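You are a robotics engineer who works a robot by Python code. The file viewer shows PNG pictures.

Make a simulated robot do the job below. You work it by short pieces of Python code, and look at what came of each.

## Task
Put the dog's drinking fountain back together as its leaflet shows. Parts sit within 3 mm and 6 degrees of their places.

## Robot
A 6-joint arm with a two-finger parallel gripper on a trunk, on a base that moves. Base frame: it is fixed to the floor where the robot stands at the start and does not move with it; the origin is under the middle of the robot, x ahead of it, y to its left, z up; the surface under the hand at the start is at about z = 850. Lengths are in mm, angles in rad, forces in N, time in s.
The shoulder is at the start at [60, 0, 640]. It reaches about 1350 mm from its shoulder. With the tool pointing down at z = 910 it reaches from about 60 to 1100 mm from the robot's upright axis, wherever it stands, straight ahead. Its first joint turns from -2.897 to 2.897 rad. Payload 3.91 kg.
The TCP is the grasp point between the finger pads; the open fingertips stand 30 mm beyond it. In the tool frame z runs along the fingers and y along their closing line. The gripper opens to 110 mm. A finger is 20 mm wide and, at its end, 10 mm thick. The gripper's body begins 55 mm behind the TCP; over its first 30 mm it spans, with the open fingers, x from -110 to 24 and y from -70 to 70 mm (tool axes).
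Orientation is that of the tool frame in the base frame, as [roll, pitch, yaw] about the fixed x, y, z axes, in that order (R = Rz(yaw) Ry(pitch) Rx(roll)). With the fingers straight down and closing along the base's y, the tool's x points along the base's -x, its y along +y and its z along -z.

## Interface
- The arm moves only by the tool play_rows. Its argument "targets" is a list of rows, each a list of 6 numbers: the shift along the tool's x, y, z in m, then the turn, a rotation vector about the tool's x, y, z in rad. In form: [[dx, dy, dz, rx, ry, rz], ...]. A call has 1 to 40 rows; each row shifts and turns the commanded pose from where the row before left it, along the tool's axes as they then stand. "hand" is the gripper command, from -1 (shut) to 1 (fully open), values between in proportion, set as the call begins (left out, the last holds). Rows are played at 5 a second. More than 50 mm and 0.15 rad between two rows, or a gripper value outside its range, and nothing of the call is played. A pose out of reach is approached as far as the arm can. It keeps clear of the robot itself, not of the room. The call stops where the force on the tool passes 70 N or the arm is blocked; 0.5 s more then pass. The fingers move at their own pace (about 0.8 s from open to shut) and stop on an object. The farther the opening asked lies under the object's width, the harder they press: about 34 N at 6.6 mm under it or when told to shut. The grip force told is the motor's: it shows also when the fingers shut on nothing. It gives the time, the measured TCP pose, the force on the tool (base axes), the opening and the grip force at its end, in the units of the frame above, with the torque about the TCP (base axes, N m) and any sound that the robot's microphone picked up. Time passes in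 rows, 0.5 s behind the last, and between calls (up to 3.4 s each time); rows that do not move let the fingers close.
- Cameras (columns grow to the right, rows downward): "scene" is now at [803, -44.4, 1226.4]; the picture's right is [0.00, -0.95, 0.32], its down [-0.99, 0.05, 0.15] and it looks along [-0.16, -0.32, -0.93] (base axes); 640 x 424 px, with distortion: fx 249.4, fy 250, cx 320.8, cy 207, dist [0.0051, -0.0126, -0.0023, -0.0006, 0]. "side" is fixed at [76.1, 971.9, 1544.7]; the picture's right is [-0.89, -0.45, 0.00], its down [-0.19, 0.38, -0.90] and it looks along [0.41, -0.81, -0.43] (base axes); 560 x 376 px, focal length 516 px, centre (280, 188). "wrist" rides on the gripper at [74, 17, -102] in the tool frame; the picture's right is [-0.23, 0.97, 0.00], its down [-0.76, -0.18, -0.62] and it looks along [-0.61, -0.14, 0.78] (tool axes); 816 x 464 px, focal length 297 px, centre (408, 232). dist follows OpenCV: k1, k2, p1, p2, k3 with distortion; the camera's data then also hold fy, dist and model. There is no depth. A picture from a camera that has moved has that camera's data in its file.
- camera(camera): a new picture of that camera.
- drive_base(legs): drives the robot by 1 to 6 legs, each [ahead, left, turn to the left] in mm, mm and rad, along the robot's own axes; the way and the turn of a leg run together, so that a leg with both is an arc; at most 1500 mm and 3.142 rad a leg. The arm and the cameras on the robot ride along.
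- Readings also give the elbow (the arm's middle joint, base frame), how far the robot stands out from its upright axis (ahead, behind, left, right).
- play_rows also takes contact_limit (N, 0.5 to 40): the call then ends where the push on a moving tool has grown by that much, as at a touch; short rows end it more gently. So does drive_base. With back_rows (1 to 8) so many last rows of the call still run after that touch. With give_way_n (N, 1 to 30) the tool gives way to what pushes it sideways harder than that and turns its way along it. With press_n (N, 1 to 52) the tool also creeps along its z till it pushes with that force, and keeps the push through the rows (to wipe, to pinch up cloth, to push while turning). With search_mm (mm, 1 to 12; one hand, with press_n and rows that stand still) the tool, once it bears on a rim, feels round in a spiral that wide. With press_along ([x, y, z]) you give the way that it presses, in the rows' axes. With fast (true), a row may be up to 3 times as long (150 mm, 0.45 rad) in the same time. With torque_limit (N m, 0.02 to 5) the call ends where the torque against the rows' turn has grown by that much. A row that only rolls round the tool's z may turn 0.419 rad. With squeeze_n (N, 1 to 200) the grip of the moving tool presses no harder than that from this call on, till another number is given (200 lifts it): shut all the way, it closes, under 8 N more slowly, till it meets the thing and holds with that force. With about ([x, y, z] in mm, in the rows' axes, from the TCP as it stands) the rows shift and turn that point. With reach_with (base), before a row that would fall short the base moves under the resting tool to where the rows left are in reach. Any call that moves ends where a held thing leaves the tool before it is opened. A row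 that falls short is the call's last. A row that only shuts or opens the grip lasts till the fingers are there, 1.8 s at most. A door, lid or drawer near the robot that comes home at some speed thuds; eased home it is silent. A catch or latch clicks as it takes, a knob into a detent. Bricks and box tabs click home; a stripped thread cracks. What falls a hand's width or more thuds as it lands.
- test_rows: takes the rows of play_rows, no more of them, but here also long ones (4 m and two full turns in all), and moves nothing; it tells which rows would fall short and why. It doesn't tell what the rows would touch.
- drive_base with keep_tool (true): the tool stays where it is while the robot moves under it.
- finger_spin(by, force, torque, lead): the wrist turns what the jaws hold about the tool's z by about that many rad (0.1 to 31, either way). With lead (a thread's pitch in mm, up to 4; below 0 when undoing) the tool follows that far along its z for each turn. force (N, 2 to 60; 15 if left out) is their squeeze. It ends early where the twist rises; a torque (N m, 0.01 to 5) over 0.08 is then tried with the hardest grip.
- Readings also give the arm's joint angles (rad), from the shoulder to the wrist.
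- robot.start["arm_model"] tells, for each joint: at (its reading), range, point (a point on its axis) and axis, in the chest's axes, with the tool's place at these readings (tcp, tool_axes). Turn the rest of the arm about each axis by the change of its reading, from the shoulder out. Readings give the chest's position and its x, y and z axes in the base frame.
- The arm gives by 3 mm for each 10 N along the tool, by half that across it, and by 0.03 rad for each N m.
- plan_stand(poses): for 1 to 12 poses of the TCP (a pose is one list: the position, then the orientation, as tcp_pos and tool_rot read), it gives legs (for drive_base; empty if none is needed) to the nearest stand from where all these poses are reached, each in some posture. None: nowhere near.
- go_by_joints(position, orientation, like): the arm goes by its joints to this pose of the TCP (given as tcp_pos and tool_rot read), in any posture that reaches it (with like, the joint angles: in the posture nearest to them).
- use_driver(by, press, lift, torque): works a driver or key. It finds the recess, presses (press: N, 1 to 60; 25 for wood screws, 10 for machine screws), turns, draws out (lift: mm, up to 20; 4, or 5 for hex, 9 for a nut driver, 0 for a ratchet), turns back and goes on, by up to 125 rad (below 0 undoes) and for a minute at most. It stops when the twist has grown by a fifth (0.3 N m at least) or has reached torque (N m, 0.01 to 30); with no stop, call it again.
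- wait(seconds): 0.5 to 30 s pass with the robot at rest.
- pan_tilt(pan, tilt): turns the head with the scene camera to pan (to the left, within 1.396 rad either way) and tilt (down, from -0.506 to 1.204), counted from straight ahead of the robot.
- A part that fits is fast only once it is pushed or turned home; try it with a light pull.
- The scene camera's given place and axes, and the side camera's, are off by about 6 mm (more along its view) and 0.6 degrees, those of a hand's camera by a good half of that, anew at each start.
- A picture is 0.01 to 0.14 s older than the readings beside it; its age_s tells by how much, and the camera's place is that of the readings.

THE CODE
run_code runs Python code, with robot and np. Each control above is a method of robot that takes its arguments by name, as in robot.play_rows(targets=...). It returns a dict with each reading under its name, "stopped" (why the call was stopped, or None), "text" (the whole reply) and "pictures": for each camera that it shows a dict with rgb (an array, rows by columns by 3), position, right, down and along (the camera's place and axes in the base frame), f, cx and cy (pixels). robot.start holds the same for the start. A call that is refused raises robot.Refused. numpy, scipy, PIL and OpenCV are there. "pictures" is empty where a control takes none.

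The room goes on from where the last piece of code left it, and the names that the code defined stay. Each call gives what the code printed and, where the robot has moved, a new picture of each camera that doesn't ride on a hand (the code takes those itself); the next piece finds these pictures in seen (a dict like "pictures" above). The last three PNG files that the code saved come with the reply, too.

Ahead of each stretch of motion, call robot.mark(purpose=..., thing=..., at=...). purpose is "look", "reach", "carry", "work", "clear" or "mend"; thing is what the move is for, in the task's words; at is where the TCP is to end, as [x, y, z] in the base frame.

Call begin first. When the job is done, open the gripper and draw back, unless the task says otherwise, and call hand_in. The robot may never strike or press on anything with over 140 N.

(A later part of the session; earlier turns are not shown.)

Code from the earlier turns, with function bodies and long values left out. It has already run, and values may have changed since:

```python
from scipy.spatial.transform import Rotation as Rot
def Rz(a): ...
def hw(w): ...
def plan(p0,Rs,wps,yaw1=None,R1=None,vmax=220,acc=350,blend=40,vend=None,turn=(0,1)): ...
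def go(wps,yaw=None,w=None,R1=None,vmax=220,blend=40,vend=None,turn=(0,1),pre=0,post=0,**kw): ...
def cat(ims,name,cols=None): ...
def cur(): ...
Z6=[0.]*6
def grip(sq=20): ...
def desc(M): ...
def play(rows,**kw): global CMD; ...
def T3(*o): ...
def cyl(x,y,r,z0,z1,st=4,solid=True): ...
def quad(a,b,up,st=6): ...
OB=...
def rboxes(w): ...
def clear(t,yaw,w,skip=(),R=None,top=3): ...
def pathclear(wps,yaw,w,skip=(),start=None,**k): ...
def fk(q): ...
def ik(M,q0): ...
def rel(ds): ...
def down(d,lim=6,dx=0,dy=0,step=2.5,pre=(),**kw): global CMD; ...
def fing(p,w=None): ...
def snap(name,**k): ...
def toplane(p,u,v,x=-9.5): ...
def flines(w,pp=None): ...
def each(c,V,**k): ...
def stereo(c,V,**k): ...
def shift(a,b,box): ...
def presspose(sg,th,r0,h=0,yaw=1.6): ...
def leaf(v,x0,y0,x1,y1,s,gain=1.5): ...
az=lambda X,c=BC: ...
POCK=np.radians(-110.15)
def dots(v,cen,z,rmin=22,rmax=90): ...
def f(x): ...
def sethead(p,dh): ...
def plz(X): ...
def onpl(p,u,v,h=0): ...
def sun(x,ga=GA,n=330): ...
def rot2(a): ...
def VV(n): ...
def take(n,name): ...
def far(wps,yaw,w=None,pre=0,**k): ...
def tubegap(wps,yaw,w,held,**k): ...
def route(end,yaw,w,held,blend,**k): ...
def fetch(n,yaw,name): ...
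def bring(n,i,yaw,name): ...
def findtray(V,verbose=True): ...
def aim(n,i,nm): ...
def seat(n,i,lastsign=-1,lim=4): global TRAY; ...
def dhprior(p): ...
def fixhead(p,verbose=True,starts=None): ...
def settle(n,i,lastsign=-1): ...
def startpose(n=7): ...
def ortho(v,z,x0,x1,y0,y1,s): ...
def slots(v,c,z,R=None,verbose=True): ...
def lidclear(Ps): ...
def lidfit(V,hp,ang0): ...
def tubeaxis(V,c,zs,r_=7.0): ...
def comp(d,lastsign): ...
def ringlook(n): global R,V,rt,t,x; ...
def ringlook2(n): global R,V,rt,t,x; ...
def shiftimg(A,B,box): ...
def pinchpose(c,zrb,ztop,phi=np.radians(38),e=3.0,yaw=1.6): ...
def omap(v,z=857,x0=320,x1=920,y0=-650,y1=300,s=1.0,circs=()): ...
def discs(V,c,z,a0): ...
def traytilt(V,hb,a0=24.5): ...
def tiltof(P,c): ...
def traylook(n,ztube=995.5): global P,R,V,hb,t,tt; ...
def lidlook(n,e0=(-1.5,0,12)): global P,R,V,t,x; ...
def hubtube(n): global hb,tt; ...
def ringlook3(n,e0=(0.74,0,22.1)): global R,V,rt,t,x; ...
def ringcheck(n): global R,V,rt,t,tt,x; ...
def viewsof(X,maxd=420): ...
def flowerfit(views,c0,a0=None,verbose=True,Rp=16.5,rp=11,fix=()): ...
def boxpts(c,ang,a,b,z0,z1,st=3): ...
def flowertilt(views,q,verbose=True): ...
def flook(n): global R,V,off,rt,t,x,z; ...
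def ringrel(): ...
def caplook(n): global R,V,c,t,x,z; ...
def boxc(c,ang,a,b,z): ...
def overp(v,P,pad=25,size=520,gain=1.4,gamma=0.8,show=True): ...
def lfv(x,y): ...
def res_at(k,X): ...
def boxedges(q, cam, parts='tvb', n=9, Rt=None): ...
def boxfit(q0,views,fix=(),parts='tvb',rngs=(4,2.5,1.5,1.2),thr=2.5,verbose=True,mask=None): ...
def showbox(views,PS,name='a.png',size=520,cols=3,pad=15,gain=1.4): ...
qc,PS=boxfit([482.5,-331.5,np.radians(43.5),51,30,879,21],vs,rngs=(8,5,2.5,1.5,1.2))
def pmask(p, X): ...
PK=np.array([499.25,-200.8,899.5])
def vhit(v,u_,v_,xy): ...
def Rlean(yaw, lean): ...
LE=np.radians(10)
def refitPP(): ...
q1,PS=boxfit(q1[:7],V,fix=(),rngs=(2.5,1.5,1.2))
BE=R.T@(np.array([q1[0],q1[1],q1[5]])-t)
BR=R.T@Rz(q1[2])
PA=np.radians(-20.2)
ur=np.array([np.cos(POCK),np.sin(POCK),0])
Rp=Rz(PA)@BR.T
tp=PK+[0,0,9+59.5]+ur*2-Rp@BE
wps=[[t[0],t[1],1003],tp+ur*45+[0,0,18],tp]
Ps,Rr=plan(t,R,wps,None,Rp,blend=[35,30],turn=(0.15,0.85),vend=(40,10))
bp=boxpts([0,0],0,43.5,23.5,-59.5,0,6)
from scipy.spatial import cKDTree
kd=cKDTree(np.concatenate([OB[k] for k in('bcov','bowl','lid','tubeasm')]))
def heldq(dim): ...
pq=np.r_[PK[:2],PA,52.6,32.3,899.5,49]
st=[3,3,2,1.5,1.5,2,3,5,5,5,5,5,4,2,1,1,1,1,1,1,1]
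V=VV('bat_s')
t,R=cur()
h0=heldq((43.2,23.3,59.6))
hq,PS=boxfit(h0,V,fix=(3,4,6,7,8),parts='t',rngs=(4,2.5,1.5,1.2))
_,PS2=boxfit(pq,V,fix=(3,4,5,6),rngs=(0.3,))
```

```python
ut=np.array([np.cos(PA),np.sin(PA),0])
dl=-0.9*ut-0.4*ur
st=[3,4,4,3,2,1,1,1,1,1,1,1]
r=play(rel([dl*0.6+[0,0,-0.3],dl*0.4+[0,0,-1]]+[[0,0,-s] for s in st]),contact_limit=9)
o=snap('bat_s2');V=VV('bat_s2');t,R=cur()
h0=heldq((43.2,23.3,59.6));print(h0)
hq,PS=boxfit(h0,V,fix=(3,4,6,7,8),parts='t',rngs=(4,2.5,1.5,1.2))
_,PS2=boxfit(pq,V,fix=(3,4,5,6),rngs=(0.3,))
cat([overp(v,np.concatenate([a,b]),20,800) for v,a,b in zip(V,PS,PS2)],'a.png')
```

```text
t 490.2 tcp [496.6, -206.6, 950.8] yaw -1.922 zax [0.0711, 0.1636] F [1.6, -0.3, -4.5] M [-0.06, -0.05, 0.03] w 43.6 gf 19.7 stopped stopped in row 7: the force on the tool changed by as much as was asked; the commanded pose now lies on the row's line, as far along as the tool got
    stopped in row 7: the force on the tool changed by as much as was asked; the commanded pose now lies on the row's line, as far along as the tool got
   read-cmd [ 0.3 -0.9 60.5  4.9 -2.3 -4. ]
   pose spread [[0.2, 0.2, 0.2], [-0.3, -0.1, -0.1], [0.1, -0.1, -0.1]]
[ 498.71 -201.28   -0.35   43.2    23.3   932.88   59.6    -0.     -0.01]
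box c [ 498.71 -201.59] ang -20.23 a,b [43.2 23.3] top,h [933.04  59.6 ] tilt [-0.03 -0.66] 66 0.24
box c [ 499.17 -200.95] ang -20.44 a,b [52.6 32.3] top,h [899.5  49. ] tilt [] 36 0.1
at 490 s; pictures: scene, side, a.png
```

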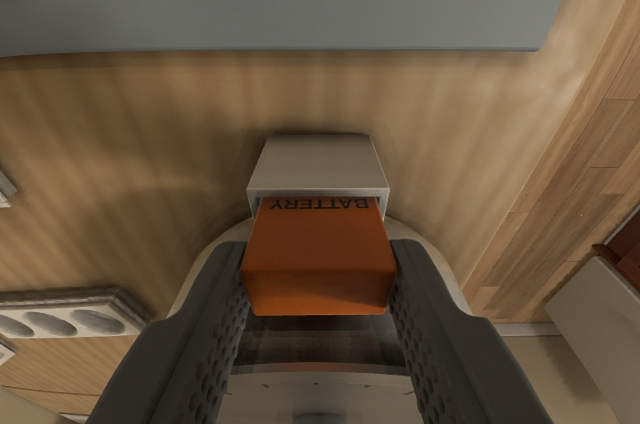

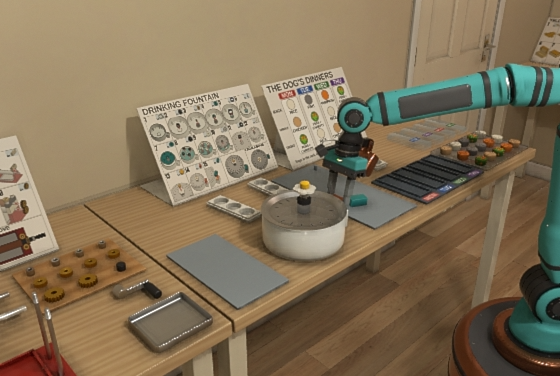

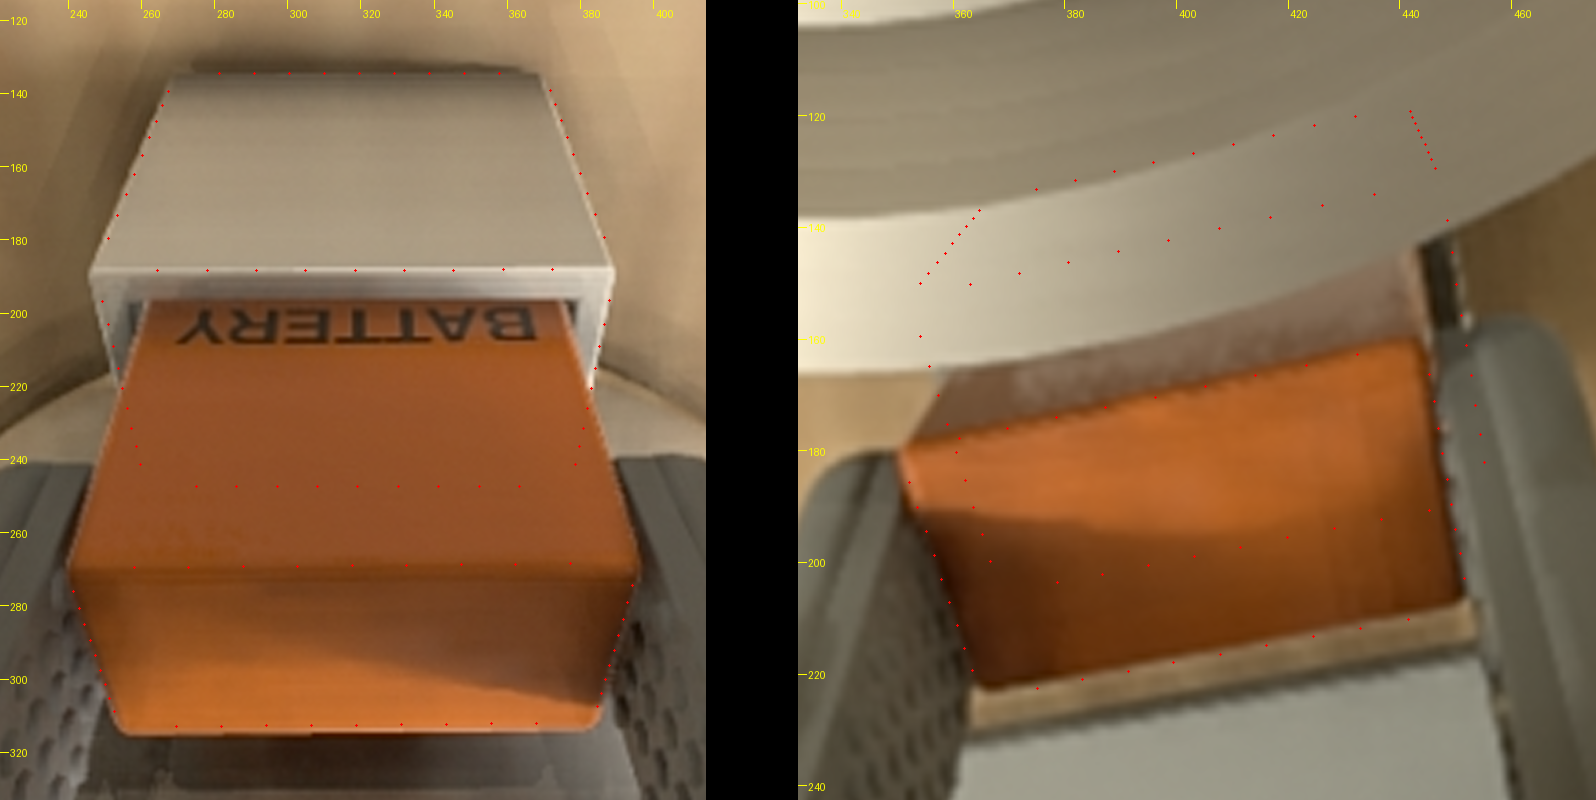

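```python
robot.mark(purpose='work',thing='battery',at=[496.9,-206.5,935.3])
t,R=cur();pa=list(map(float,R.T@[0,0,-1]))
r=play(rel([0.2*ut,0.2*ut])+[Z6]*10,press_n=11,press_along=pa)
print(r['text'][-300:])
o=snap('bat_s3');V=VV('bat_s3');t,R=cur()
h0=heldq((43.2,23.3,59.6));print(h0)
hq,PS=boxfit(h0,V,fix=(3,4,6,7,8),parts='t',rngs=(4,2.5,1.5,1.2))
_,PS2=boxfit(pq,V,fix=(3,4,5,6),rngs=(0.3,))
cat([overp(v,np.concatenate([a,b]),20,800) for v,a,b in zip(V,PS,PS2)],'a.png')
```

```text
t 492.7 tcp [495.7, -207.1, 948.2] yaw -1.924 zax [0.07, 0.1681] F [1.6, 0.2, 9.4] M [0.02, -0.14, -0.02] w 43.6 gf 19.3 stopped None
    mean force: [1.65, -0.06, 9.93]
   read-cmd [-1.  -1.2 57.9  3.8  2.2 -6. ]
 allow a turn about the tool's z of: [0.698, -5.236]
robot x, y, heading: [-131.6, -460.3, -0.01]
stands out: [682.0, 305.0, 330.0, 305.0]
chest position: [-69.9, -462.2, 639.5]
chest axes: [[0.9999, -0.0103, -0.0025], [0.0103, 0.9999, -0.0006], [0.0025, 0.0006, 1.0]]
head pan, tilt: [-0.002, 0.497]
   pose spread [[-0.0, 0.2, -0.5], [0.6, 0.1, 0.3], [-0.6, -0.3, 0.2]]
[ 498.   -201.73   -0.35   43.2    23.3   930.97   59.6     0.     -0.01]
box c [ 498.   -202.06] ang -20.26 a,b [43.2 23.3] top,h [931.13  59.6 ] tilt [ 0.22 -0.51] 67 0.24
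box c [ 499.17 -201.11] ang -20.71 a,b [52.6 32.3] top,h [899.5  49. ] tilt [] 36 0.18
at 493 s; pictures: scene, side, a.png
```

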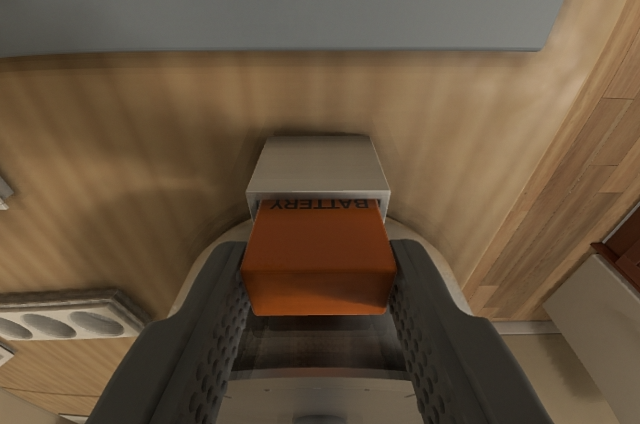

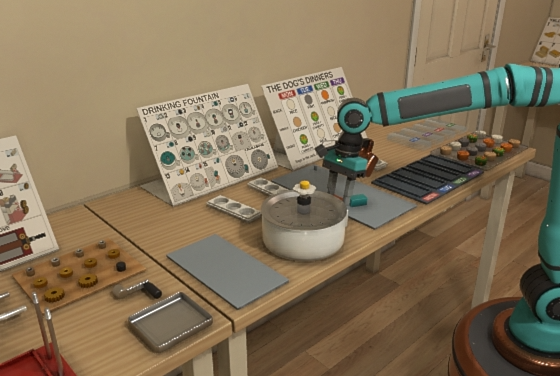

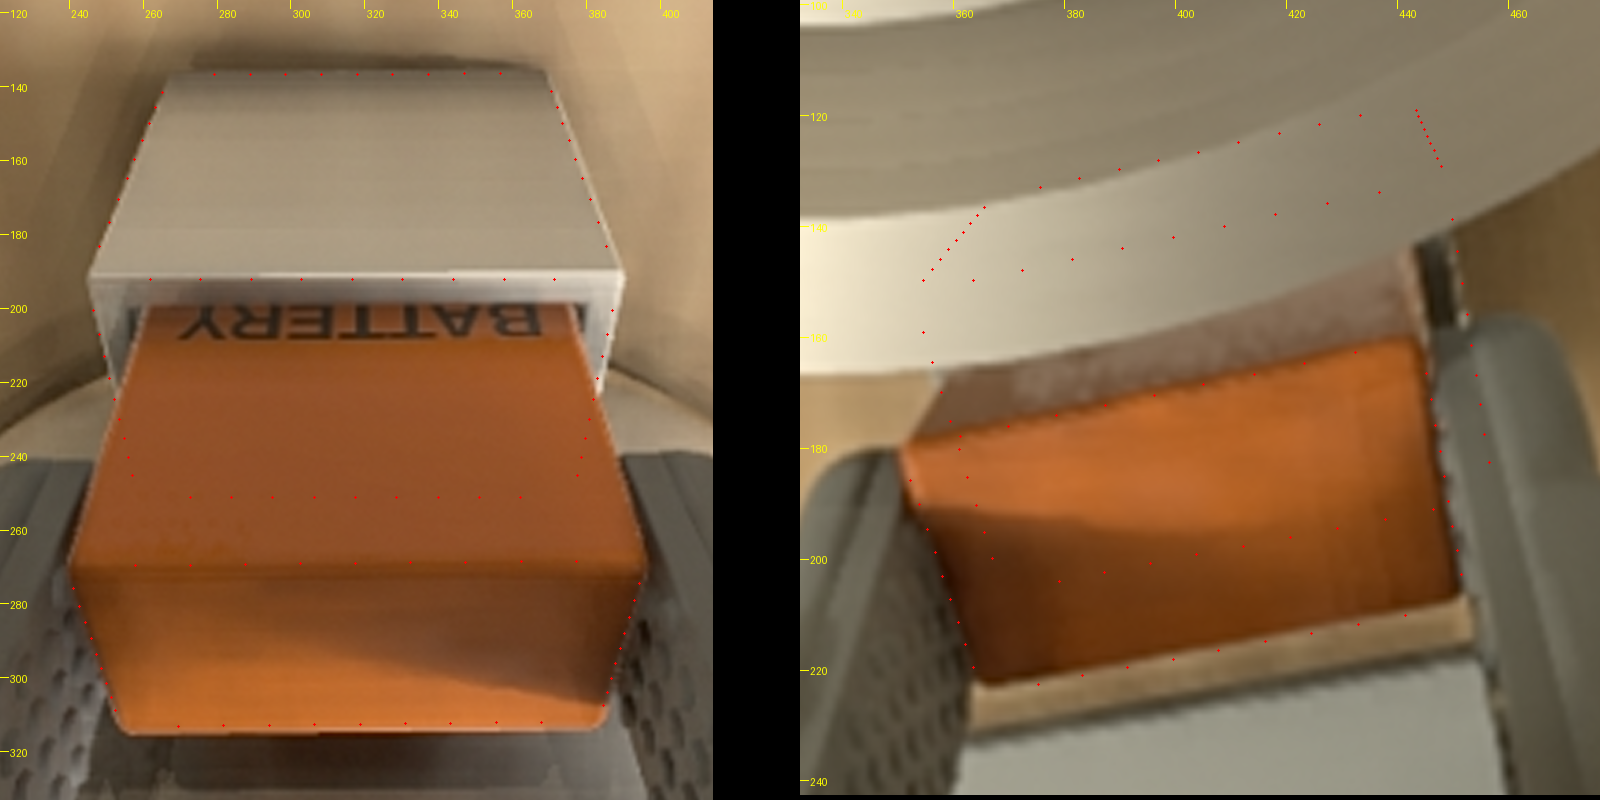

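```python
robot.mark(purpose='mend',thing='battery',at=[496.3,-206.8,949.5])
r=play(rel([[0.3,0,2.2],[0.3,0.2,2.0]])+[Z6]*2,hand=hw(52))
print(r['text'][-120:])
o=snap('bat_d');V=VV('bat_d');t,R=cur()
cat([overp(v,np.concatenate([boxc(PK,PA,43.2,23.3,917.5),boxc(PK,PA,43.2,23.3,931),boxc(PK,PA,52.6,32.3,899.5)]),30,800) for v in V],'a.png')
```

```text
t 493.6 tcp [495.5, -206.8, 948.9] yaw -1.925 zax [0.0671, 0.1598] F [-0.8, 0.0, 0.5] M [0.01, -0.04, 0.05] w 52.5 gf 0.1 stopped None
    mean force: [0.03, -0.11, -0.08]
   read-cmd [-1.8 -1.2 54.4  0.9 -6.1 -7. ]
est axes: [[0.9999, -0.0103, -0.0029], [0.0102, 0.9999, -0.0008], [0.0029, 0.0008, 1.0]]
head pan, tilt: [-0.002, 0.497]
   pose spread [[-0.2, -0.1, -0.0], [0.3, 0.1, 0.1], [-0.1, -0.0, -0.1]]
at 494 s; pictures: scene, side, a.png
```

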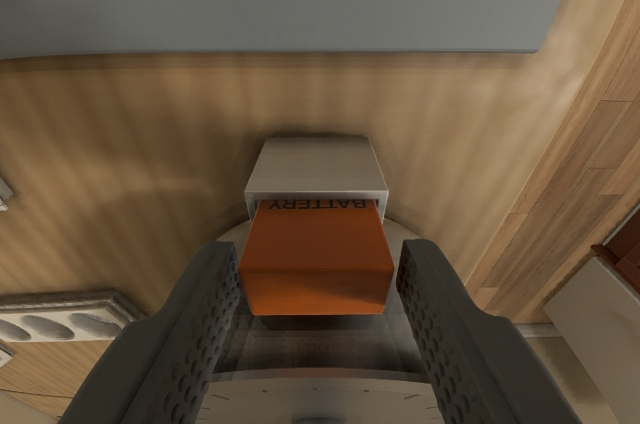

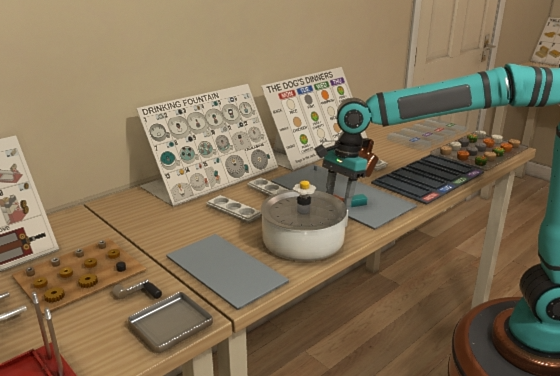

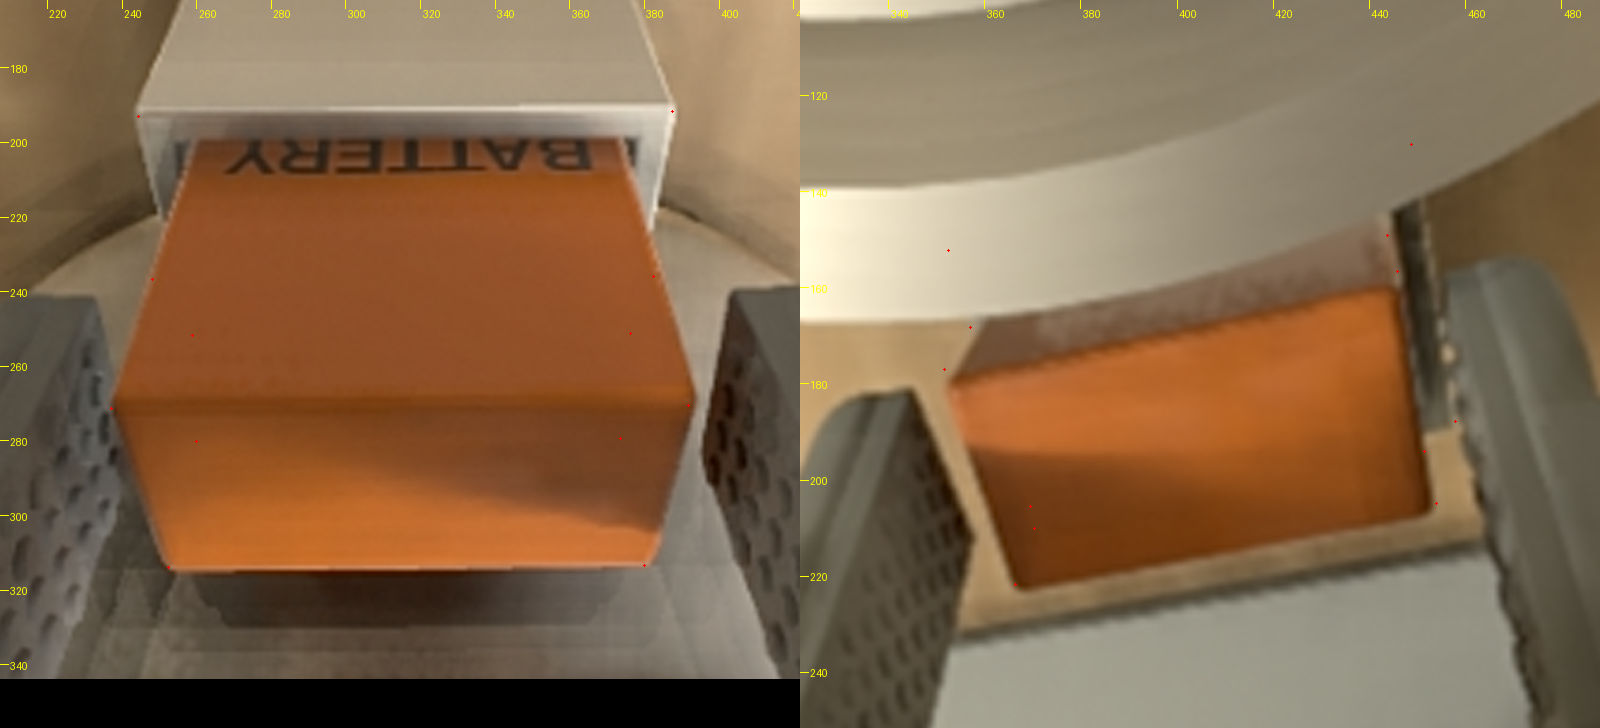

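```python
hq,PS=boxfit(np.r_[PK[:2],PA,43.2,23.3,931,59.6],V,fix=(3,4,6),parts='t',rngs=(5,2.5,1.5,1.2))
e=Rz(-PA)@(t+R[:,2]*30-[hq[0],hq[1],hq[5]]);print('tip point in box',e)
robot.mark(purpose='work',thing='battery',at=[496.6,-206.8,935.3])
r=play(rel([-e[0]*ut/2]*2)+[Z6],hand=-1,squeeze_n=40)
t,R=cur();pa=list(map(float,R.T@[0,0,-1]))
r=play([Z6]*10,press_n=24,press_along=pa)
print(r['text'][-120:])
o=snap('bat_s4');V=VV('bat_s4');t,R=cur()
hq,PS=boxfit(np.r_[PK[:2],PA,43.2,23.3,t[2]-17.6,59.6],V,fix=(3,4,6),parts='t',rngs=(6,4,2.5,1.5,1.2))
_,PS2=boxfit(pq,V,fix=(3,4,5,6),rngs=(0.3,))
cat([overp(v,np.concatenate([a,b]),20,800) for v,a,b in zip(V,PS,PS2)],'a.png')
```

```text
box c [ 498.75 -201.34] ang -20.34 a,b [43.2 23.3] top,h [931.62  59.6 ] tilt [] 68 0.18
tip point in box [ -0.75  -0.89 -12.23]
t 494.6 tcp [495.9, -207.0, 948.8] yaw -1.925 zax [0.0621, 0.1606] F [-2.3, 0.7, 1.8] M [-0.05, 0.17, 0.0] w 43.1 gf 33.9 stopped None
   read-cmd [-2.1 -1.1 54.3 -4.1 -5.3 -7. ]
t 496.8 tcp [497.2, -208.3, 935.7] yaw -1.924 zax [0.0604, 0.1717] F [0.1, 2.5, 23.5] M [0.17, 0.28, 0.01] w 43.1 gf 33.9 stopped None
    mean force: [-1.11, 0.87, 13.39]
    heard: snap
   read-cmd [-0.8 -2.4 41.2 -5.8  5.8 -6. ]
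0.9999, -0.0102, -0.0017], [0.0102, 0.9999, -0.0005], [0.0017, 0.0004, 1.0]]
head pan, tilt: [-0.002, 0.497]
heard: snap
   pose spread [[0.5, -0.8, -0.1], [-0.1, 0.1, -0.1], [-0.4, 0.7, 0.2]]
box c [ 499.04 -201.63] ang -20.83 a,b [43.2 23.3] top,h [918.3  59.6] tilt [] 71 0.27
box c [ 499.07 -200.92] ang -19.63 a,b [52.6 32.3] top,h [899.5  49. ] tilt [] 28 0.14
at 497 s; pictures: scene, side, a.png
```

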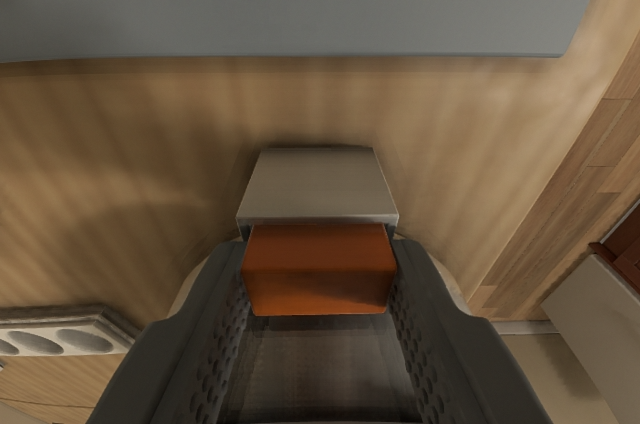

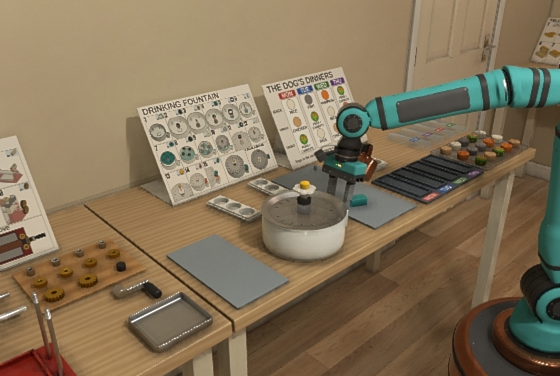

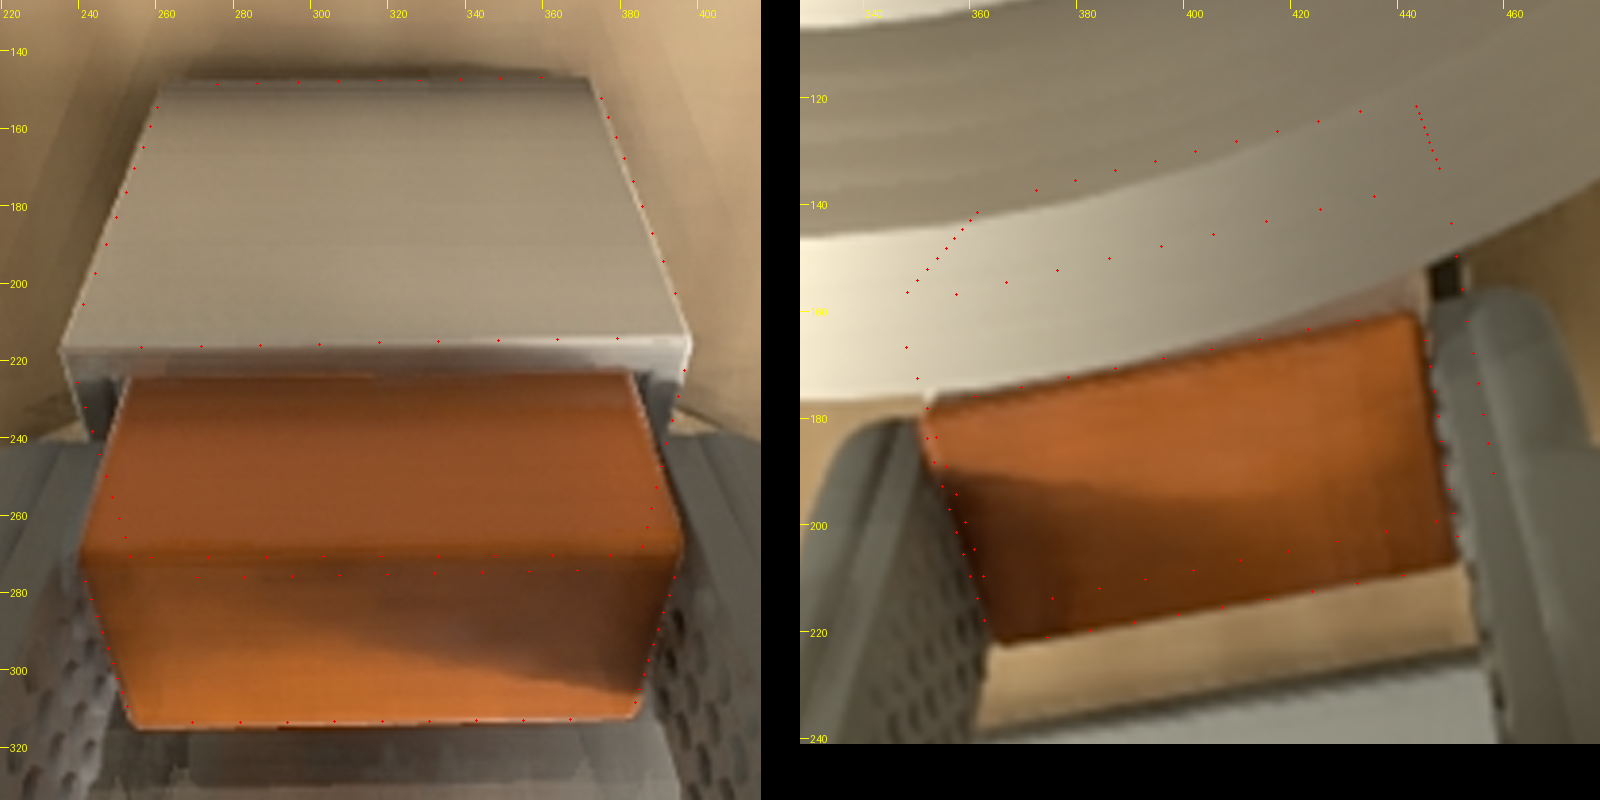

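```python
robot.mark(purpose='clear',thing='battery',at=[497.0,-208.0,936.0])
r=play(rel([[0,0.2,3.6],[0,0.2,3.4]]))
yc=qc[2]-np.pi/2;Rc=Rlean(yc,LE);gc=np.array([qc[0],qc[1],qc[5]-12])-Rc[:,2]*30;print(gc,np.degrees(yc))
OB['bat']=boxpts(PK[:2],PA,43.5,23.5,899,918)
OB['pocket']=boxpts(PK[:2],PA,52.6,32.3,851,899.5)
OB['bcov']=boxpts(qc[:2],qc[2],50.6,30.2,858,880.6)
print(clear(gc,0,68,R=Rc,top=6))
t,R=cur()
wps=[t+[0,0,26]+ur*4,t+[0,0,40]+ur*40,[gc[0],gc[1],955],gc]
pathclear(wps,None,68,R1=Rc,blend=[12,30,25],turn=(0.3,0.85))
```

```text
t 497.4 tcp [497.4, -208.0, 935.7] yaw -1.927 zax [0.0608, 0.1653] F [0.9, -2.3, 8.6] M [-0.01, 0.28, 0.03] w 43.1 gf 34.6 stopped None
   read-cmd [-0.6 -2.5 34.2 -5.4 -0.6 -9. ]
[ 486.88 -334.47  898.18] -45.718878596820815
[(8.7, 'bcov', 'f1'), (8.7, 'bcov', 'f2'), (13.1, 'bcov', 'f1u'), (13.1, 'bcov', 'f2u'), (64.0, 'pocket', 'f1u'), (68.0, 'pocket', 'f1')]
path clearance [((8.5, 'bcov', 'f2'), 14), ((8.7, 'bcov', 'f1'), 15), ((8.7, 'bcov', 'f1'), 15)] rows 18
at 497 s; pictures: scene, side
```

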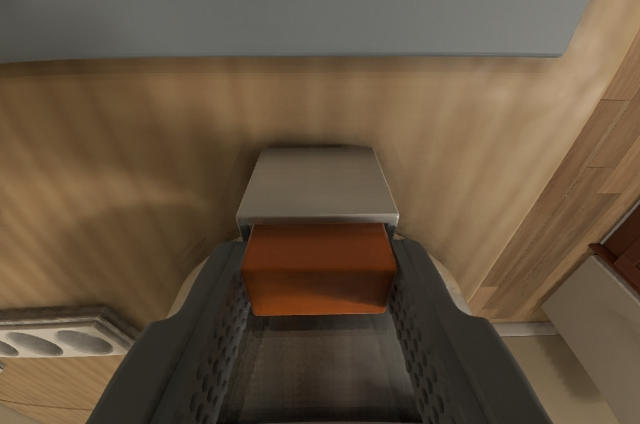

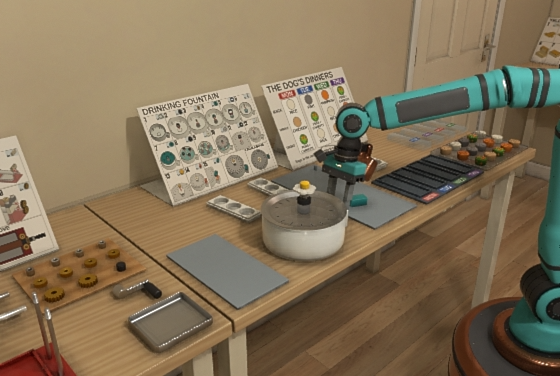

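```python
r=play(rel([[0,0,3.6]])+[Z6]*2,hand=hw(68),squeeze_n=200)
assert r['gripper_width']>55
snap('bat_e');t,R=cur()
wps=[t+[0,0,26]+ur*4,t+[0,0,40]+ur*40,[gc[0],gc[1],955],gc]
robot.mark(purpose='reach',thing='battery cover',at=list(map(float,gc)))
r=go(wps,R1=Rc,blend=[12,30,25],turn=(0.3,0.85),vend=(45,8))
o=snap('bc_g0');V=VV('bc_g0');t,R=cur()
q,PS=boxfit(qc,V,rngs=(7,4,2.5,1.5,1.2))
print('tip point in box',Rz(-q[2])@(t+R[:,2]*30-[q[0],q[1],q[5]]),'closing line',np.degrees(np.arctan2(R[1,1],R[0,1])))
showbox(V,PS,size=750,pad=40,cols=2)
Ve=VV('bat_e')
bq,PS=boxfit(np.r_[PK[:2],PA,43.2,23.3,918,59.6],Ve,fix=(3,4,6),parts='t',rngs=(5,2.5,1.5,1.2))
```

```text
t 498.1 tcp [497.6, -207.8, 936.0] yaw -1.924 zax [0.0638, 0.1599] F [0.1, -0.2, -0.8] M [0.01, 0.04, 0.04] w 68.1 gf 0.0 stopped None
    mean force: [0.5, -0.18, 0.1]
   read-cmd [-0.4 -2.3 30.9 -2.4 -6.  -6. ]
   pose spread [[0.5, -0.5, -0.1], [-0.1, 0.4, 0.0], [-0.5, 0.0, 0.0]]
t 502.1 tcp [487.4, -332.3, 897.7] yaw -0.795 zax [-0.1245, 0.1231] F [0.0, 0.2, -0.4] M [0.04, -0.01, 0.02] w 68.1 gf 0.0 stopped None
   read-cmd [-1.3  0.2 30.9 -3.8 -4.1 -3.6]
   rows 18 miss [ 0.52  2.17 -0.48]
   pose spread [[0.5, 0.4, 0.3], [-0.1, -0.5, 0.3], [-0.5, 0.2, -0.6]]
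box c [ 484.09 -331.  ] ang 44.02 a,b [50.26 28.86] top,h [880.87  24.03] tilt [] 124 0.34
tip point in box [  0.75   2.14 -13.  ] closing line 44.441949253587765
box c [ 499.26 -201.7 ] ang -20.09 a,b [43.2 23.3] top,h [918.36  59.6 ] tilt [] 70 0.22
at 502 s; pictures: scene, side, a.png
```

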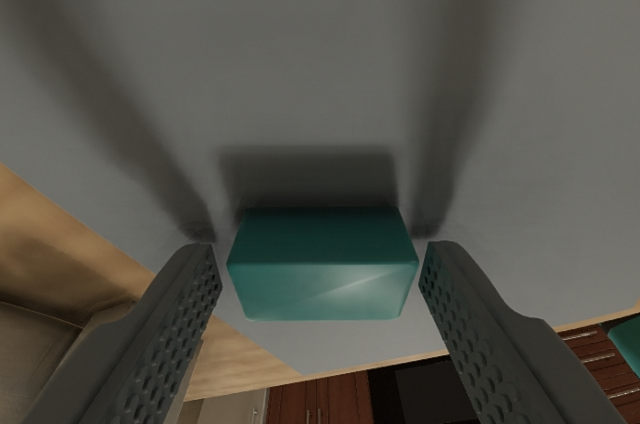

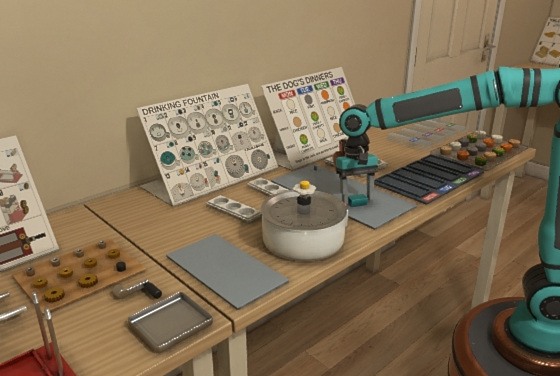

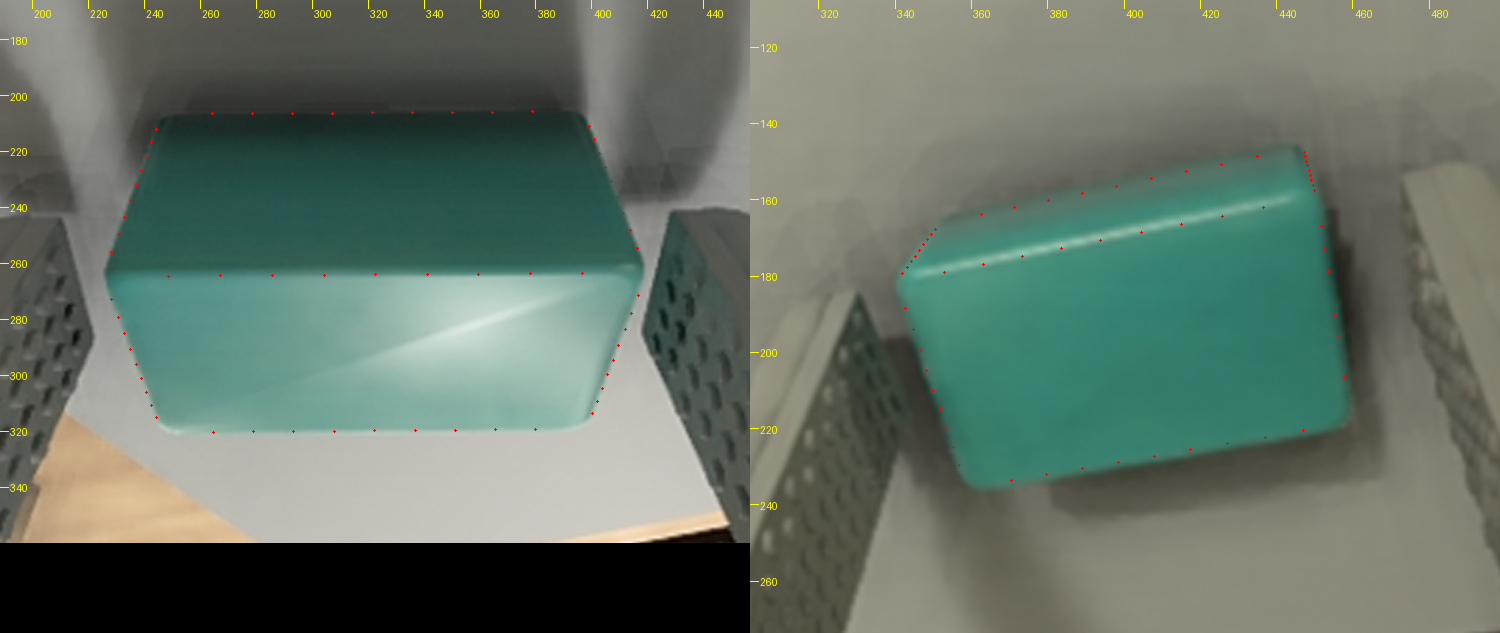

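```python
r=grip(25)
o=snap('bc_g1');V=VV('bc_g1');t,R=cur()
q1,PS=boxfit(np.r_[q[:2]+0.75*np.array([np.cos(q[2]),np.sin(q[2])]),q[2:]],V,rngs=(4,2.5,1.5,1.2))
print('tip point in box',Rz(-q1[2])@(t+R[:,2]*30-[q1[0],q1[1],q1[5]]),'closing line',np.degrees(np.arctan2(R[1,1],R[0,1])))
# rounded-box silhouette fit: side faces as planes through the silhouette lines
showbox(V,PS,size=750,pad=40,cols=2)
```

```text
t 503.3 tcp [487.1, -332.8, 898.2] yaw -0.795 zax [-0.1229, 0.1275] F [0.6, -0.3, 0.3] M [0.04, -0.02, 0.01] w 50.8 gf 23.6 stopped None
    mean force: [-0.26, 0.1, 0.27]
   read-cmd [-1.6 -0.3 31.4 -2.2  0.3 -3.6]
   pose spread [[-0.0, -0.1, 0.0], [0.1, -0.5, 0.2], [-0.1, 0.6, -0.3]]
box c [ 485.21 -330.67] ang 44.97 a,b [50.28 29.99] top,h [881.28  23.59] tilt [] 118 0.3
tip point in box [  0.04   2.5  -12.64] closing line 44.416708659890624
at 503 s; pictures: scene, side, a.png
```

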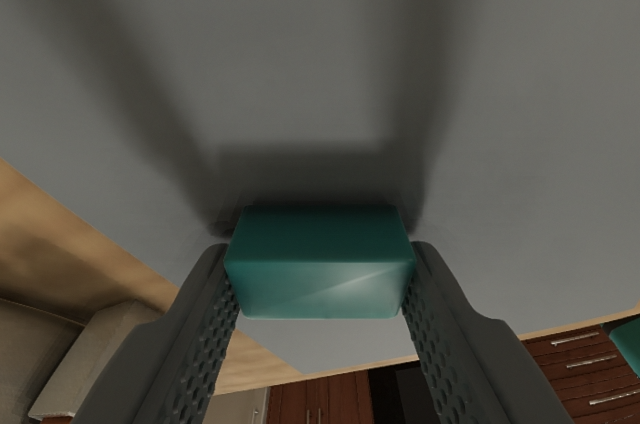

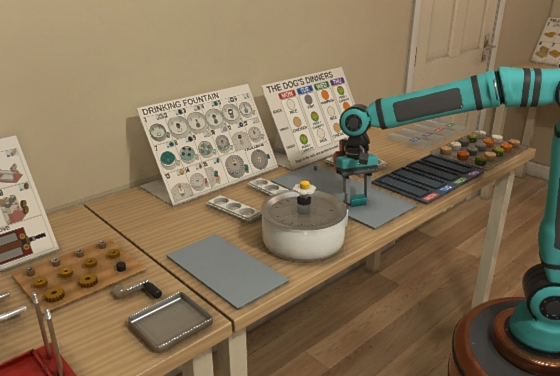

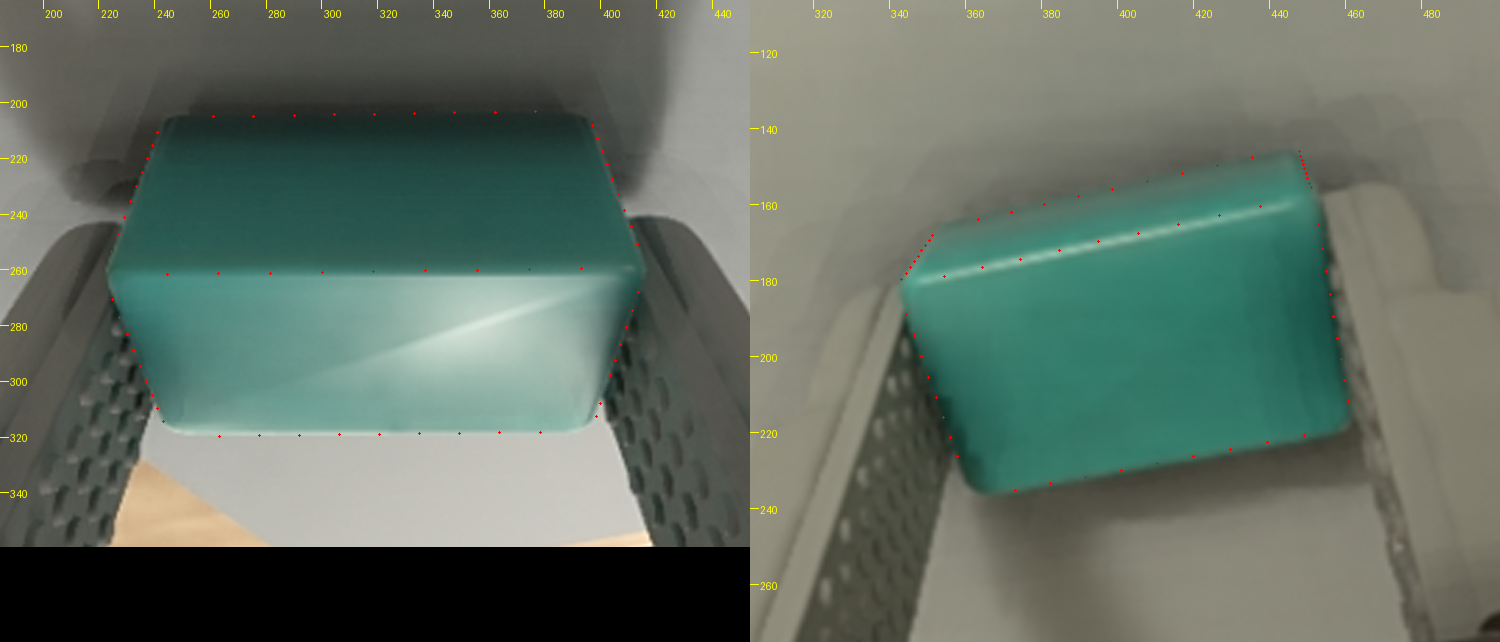

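```python
OB.pop('bcov',None)
ac=np.arctan2(R[1,1],R[0,1])
BE=R.T@(np.array([q1[0],q1[1],q1[5]])-t);BR=R.T@Rz(ac);print(BE)
Rp=Rz(PA)@BR.T
BT=np.array([499.2,-201.4,918.3])
tp=BT+[0,0,6.5+23.5]+ur*3-Rp@BE;print(tp,Rp[:,2])
wps=[[t[0],t[1],tp[2]+12],tp+ur*40+[0,0,8],tp]
kw_=dict(R1=Rp,blend=[40,25],turn=(0.12,0.75),vend=(35,14))
pathclear(wps,None,51,**kw_)
Ps,Rr=plan(t,R,wps,None,**kw_)
bp=boxpts([0,0],0,51.2,31,-23.5,0,4)
kd=cKDTree(np.concatenate([OB[k] for k in('bat','pocket','bowl','lid','tubeasm')]))
cl=[round(float(kd.query(p_+(BE+bp@BR.T)@R_.T)[0].min()),1) for p_,R_ in zip(Ps,Rr)];print(cl)
assert min(cl)>5.5
robot.mark(purpose='carry',thing='battery cover',at=list(map(float,tp)))
r=go(wps,post=1,**kw_)
o=snap('bc_p');V=VV('bc_p');t,R=cur()
h0=heldq((50.3,30,23.6));print(h0)
hq,PS=boxfit(h0,V,fix=(3,4,6,7,8),rngs=(4,2.5,1.5,1.2))
_,PS2=boxfit(pq,V,fix=(3,4,5,6),rngs=(0.3,))
_,PS3=boxfit(np.r_[BT[:2],PA,43.2,23.3,BT[2],18.8],V,fix=(2,3,4,5,6),rngs=(0.3,))
cat([overp(v,np.concatenate([a,b,c_]),20,800) for v,a,b,c_ in zip(V,PS,PS2,PS3)],'a.png')
```

```text
[-0.23  0.02 17.11]
[ 497.13 -206.81  965.19] [ 0.06  0.16 -0.98]
path clearance [((13.8, 'lid', 'f1'), 15), ((14.9, 'lid', 'f1'), 15), ((16.0, 'lid', 'f1'), 14)] rows 16
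[80.8, 80.8, 80.8, 80.6, 80.7, 79.9, 69.5, 49.9, 33.1, 20.2, 12.8, 10.7, 9.6, 8.8, 8.0, 7.3, 6.8]
t 506.8 tcp [496.7, -208.4, 965.4] yaw -1.923 zax [0.0622, 0.1647] F [-0.3, 0.0, -1.2] M [0.02, 0.03, 0.01] w 50.8 gf 23.3 stopped None
   read-cmd [-1.4 -1.9 31.7 -2.   0.8 -4. ]
   rows 17 miss [-0.43 -1.59  0.21]
   pose spread [[-0.0, 0.1, 0.5], [-0.3, 0.3, -0.1], [0.3, -0.4, -0.4]]
[ 497.74 -205.91   -0.35   50.3    30.    948.03   23.6     0.      0.  ]
box c [ 497.93 -205.8 ] ang -20.22 a,b [50.3 30. ] top,h [948.51  23.6 ] tilt [0.06 0.07] 116 0.52
box c [ 499.28 -200.72] ang -19.92 a,b [52.6 32.3] top,h [899.5  49. ] tilt [] 37 0.13
box c [ 499.23 -201.39] ang -20.20 a,b [43.2 23.3] top,h [918.3  18.8] tilt [] 28 0.2
at 507 s; pictures: scene, side, a.png
```

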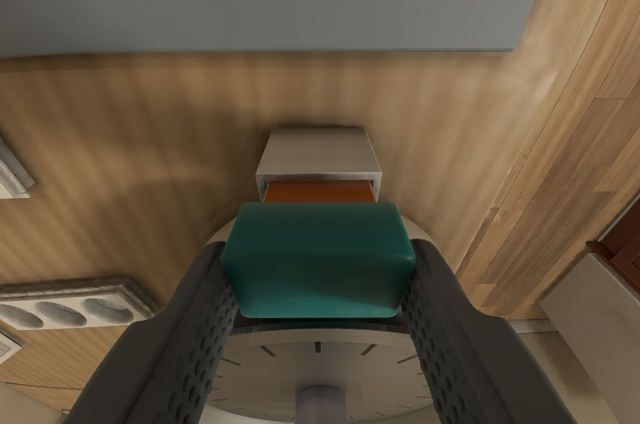

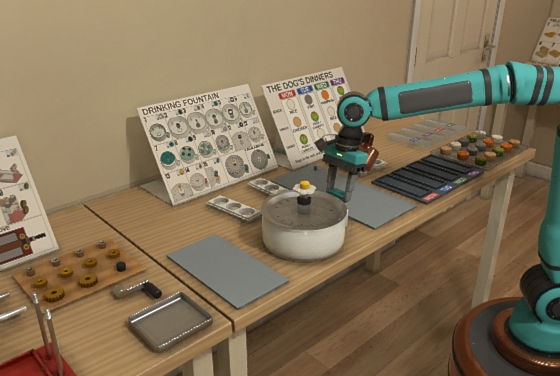

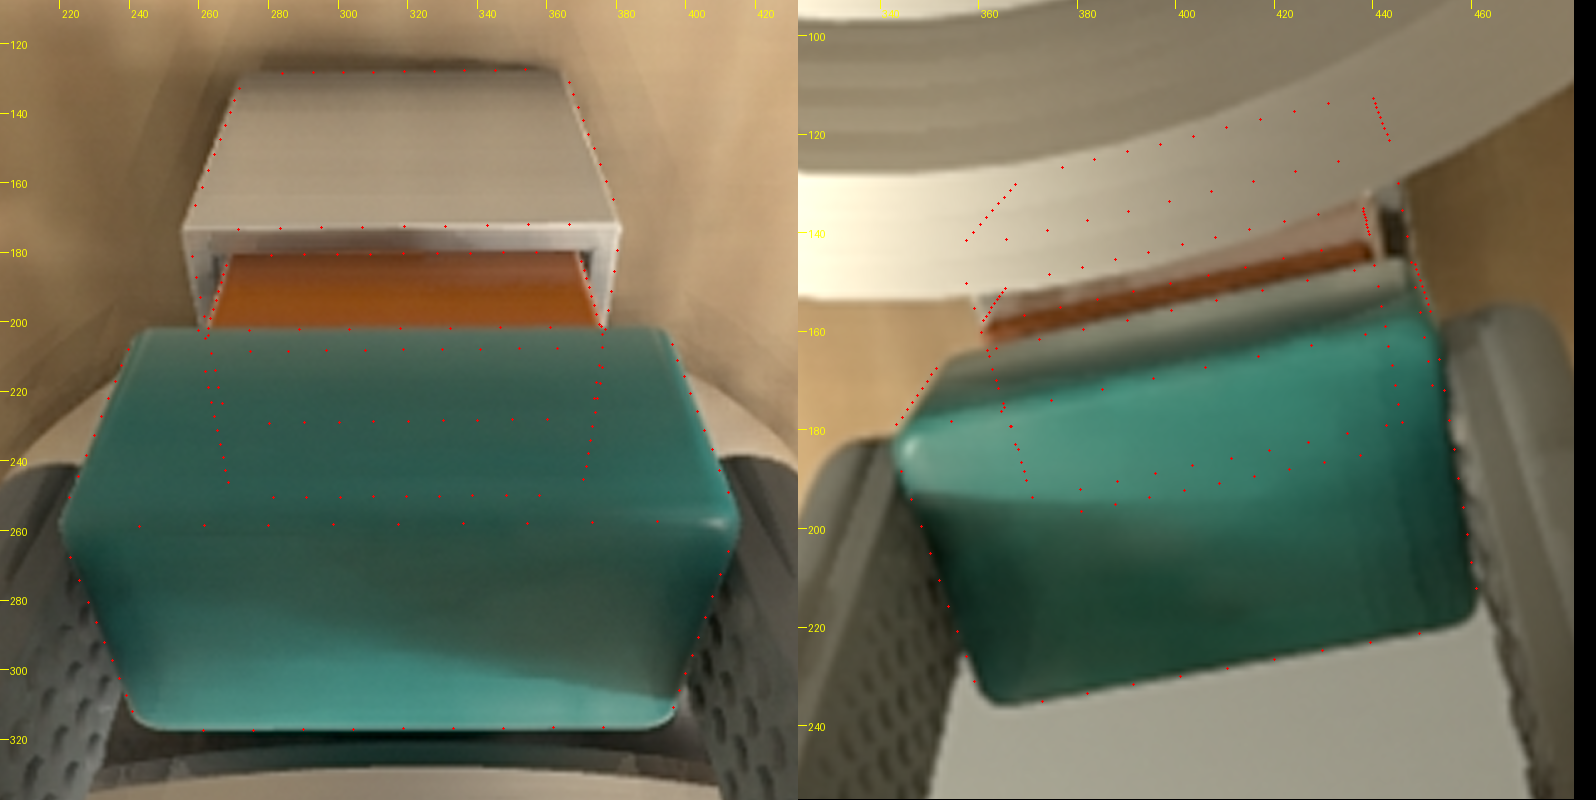

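```python
d=np.r_[BT[:2]-[497.85,-205.85],0]
r=play(rel([d*0.4+[0,0,-1.2],d*0.4+[0,0,-1.6],d*0.2+[0,0,-1.4]]),contact_limit=3)
def bclook(n):
    global V,t,R,hq
    o=snap(n);V=VV(n);t,R=cur()
    h0=heldq((50.3,30,23.6));print(h0)
    hq,PS=boxfit(h0,V,fix=(3,4,6,7,8),rngs=(3,1.5,1.2))
    p2,PS2=boxfit(np.r_[499.25,-201.2,PA,53.3,32.8,899.5,49],V[:1],fix=(3,4,5,6),rngs=(2.5,1.5,1.2),mask=lambda p,X:(X[:,:2]-PK[:2])@ur[:2]>12)
    print('pocket - cover (tang,inward)',(Rz(-PA)@np.r_[p2[:2]-hq[:2],0])[:2])
    cat([overp(V[0],np.concatenate([PS[0],PS2[0]]),20,800),overp(V[1],PS[1],30,800)],'a.png')
bclook('bc_p2')
```

```text
t 507.7 tcp [498.0, -204.2, 960.8] yaw -1.923 zax [0.0622, 0.1647] F [-0.5, 0.7, -1.1] M [0.01, 0.01, 0.02] w 50.8 gf 23.0 stopped None
   read-cmd [-1.5 -2.1 31.3 -2.   0.8 -4. ]
   pose spread [[-0.1, 0.3, 0.4], [0.1, 0.4, 0.3], [-0.0, -0.6, -0.7]]
[ 499.12 -201.86   -0.35   50.3    30.    943.5    23.6     0.      0.  ]
box c [ 499.31 -201.76] ang -20.46 a,b [50.3 30. ] top,h [944.   23.6] tilt [0.07 0.06] 110 0.41
box c [ 499.31 -200.98] ang -20.44 a,b [53.3 32.8] top,h [899.5  49. ] tilt [] 41 0.2
pocket - cover (tang,inward) [-0.27  0.73]
at 508 s; pictures: scene, side, a.png
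```

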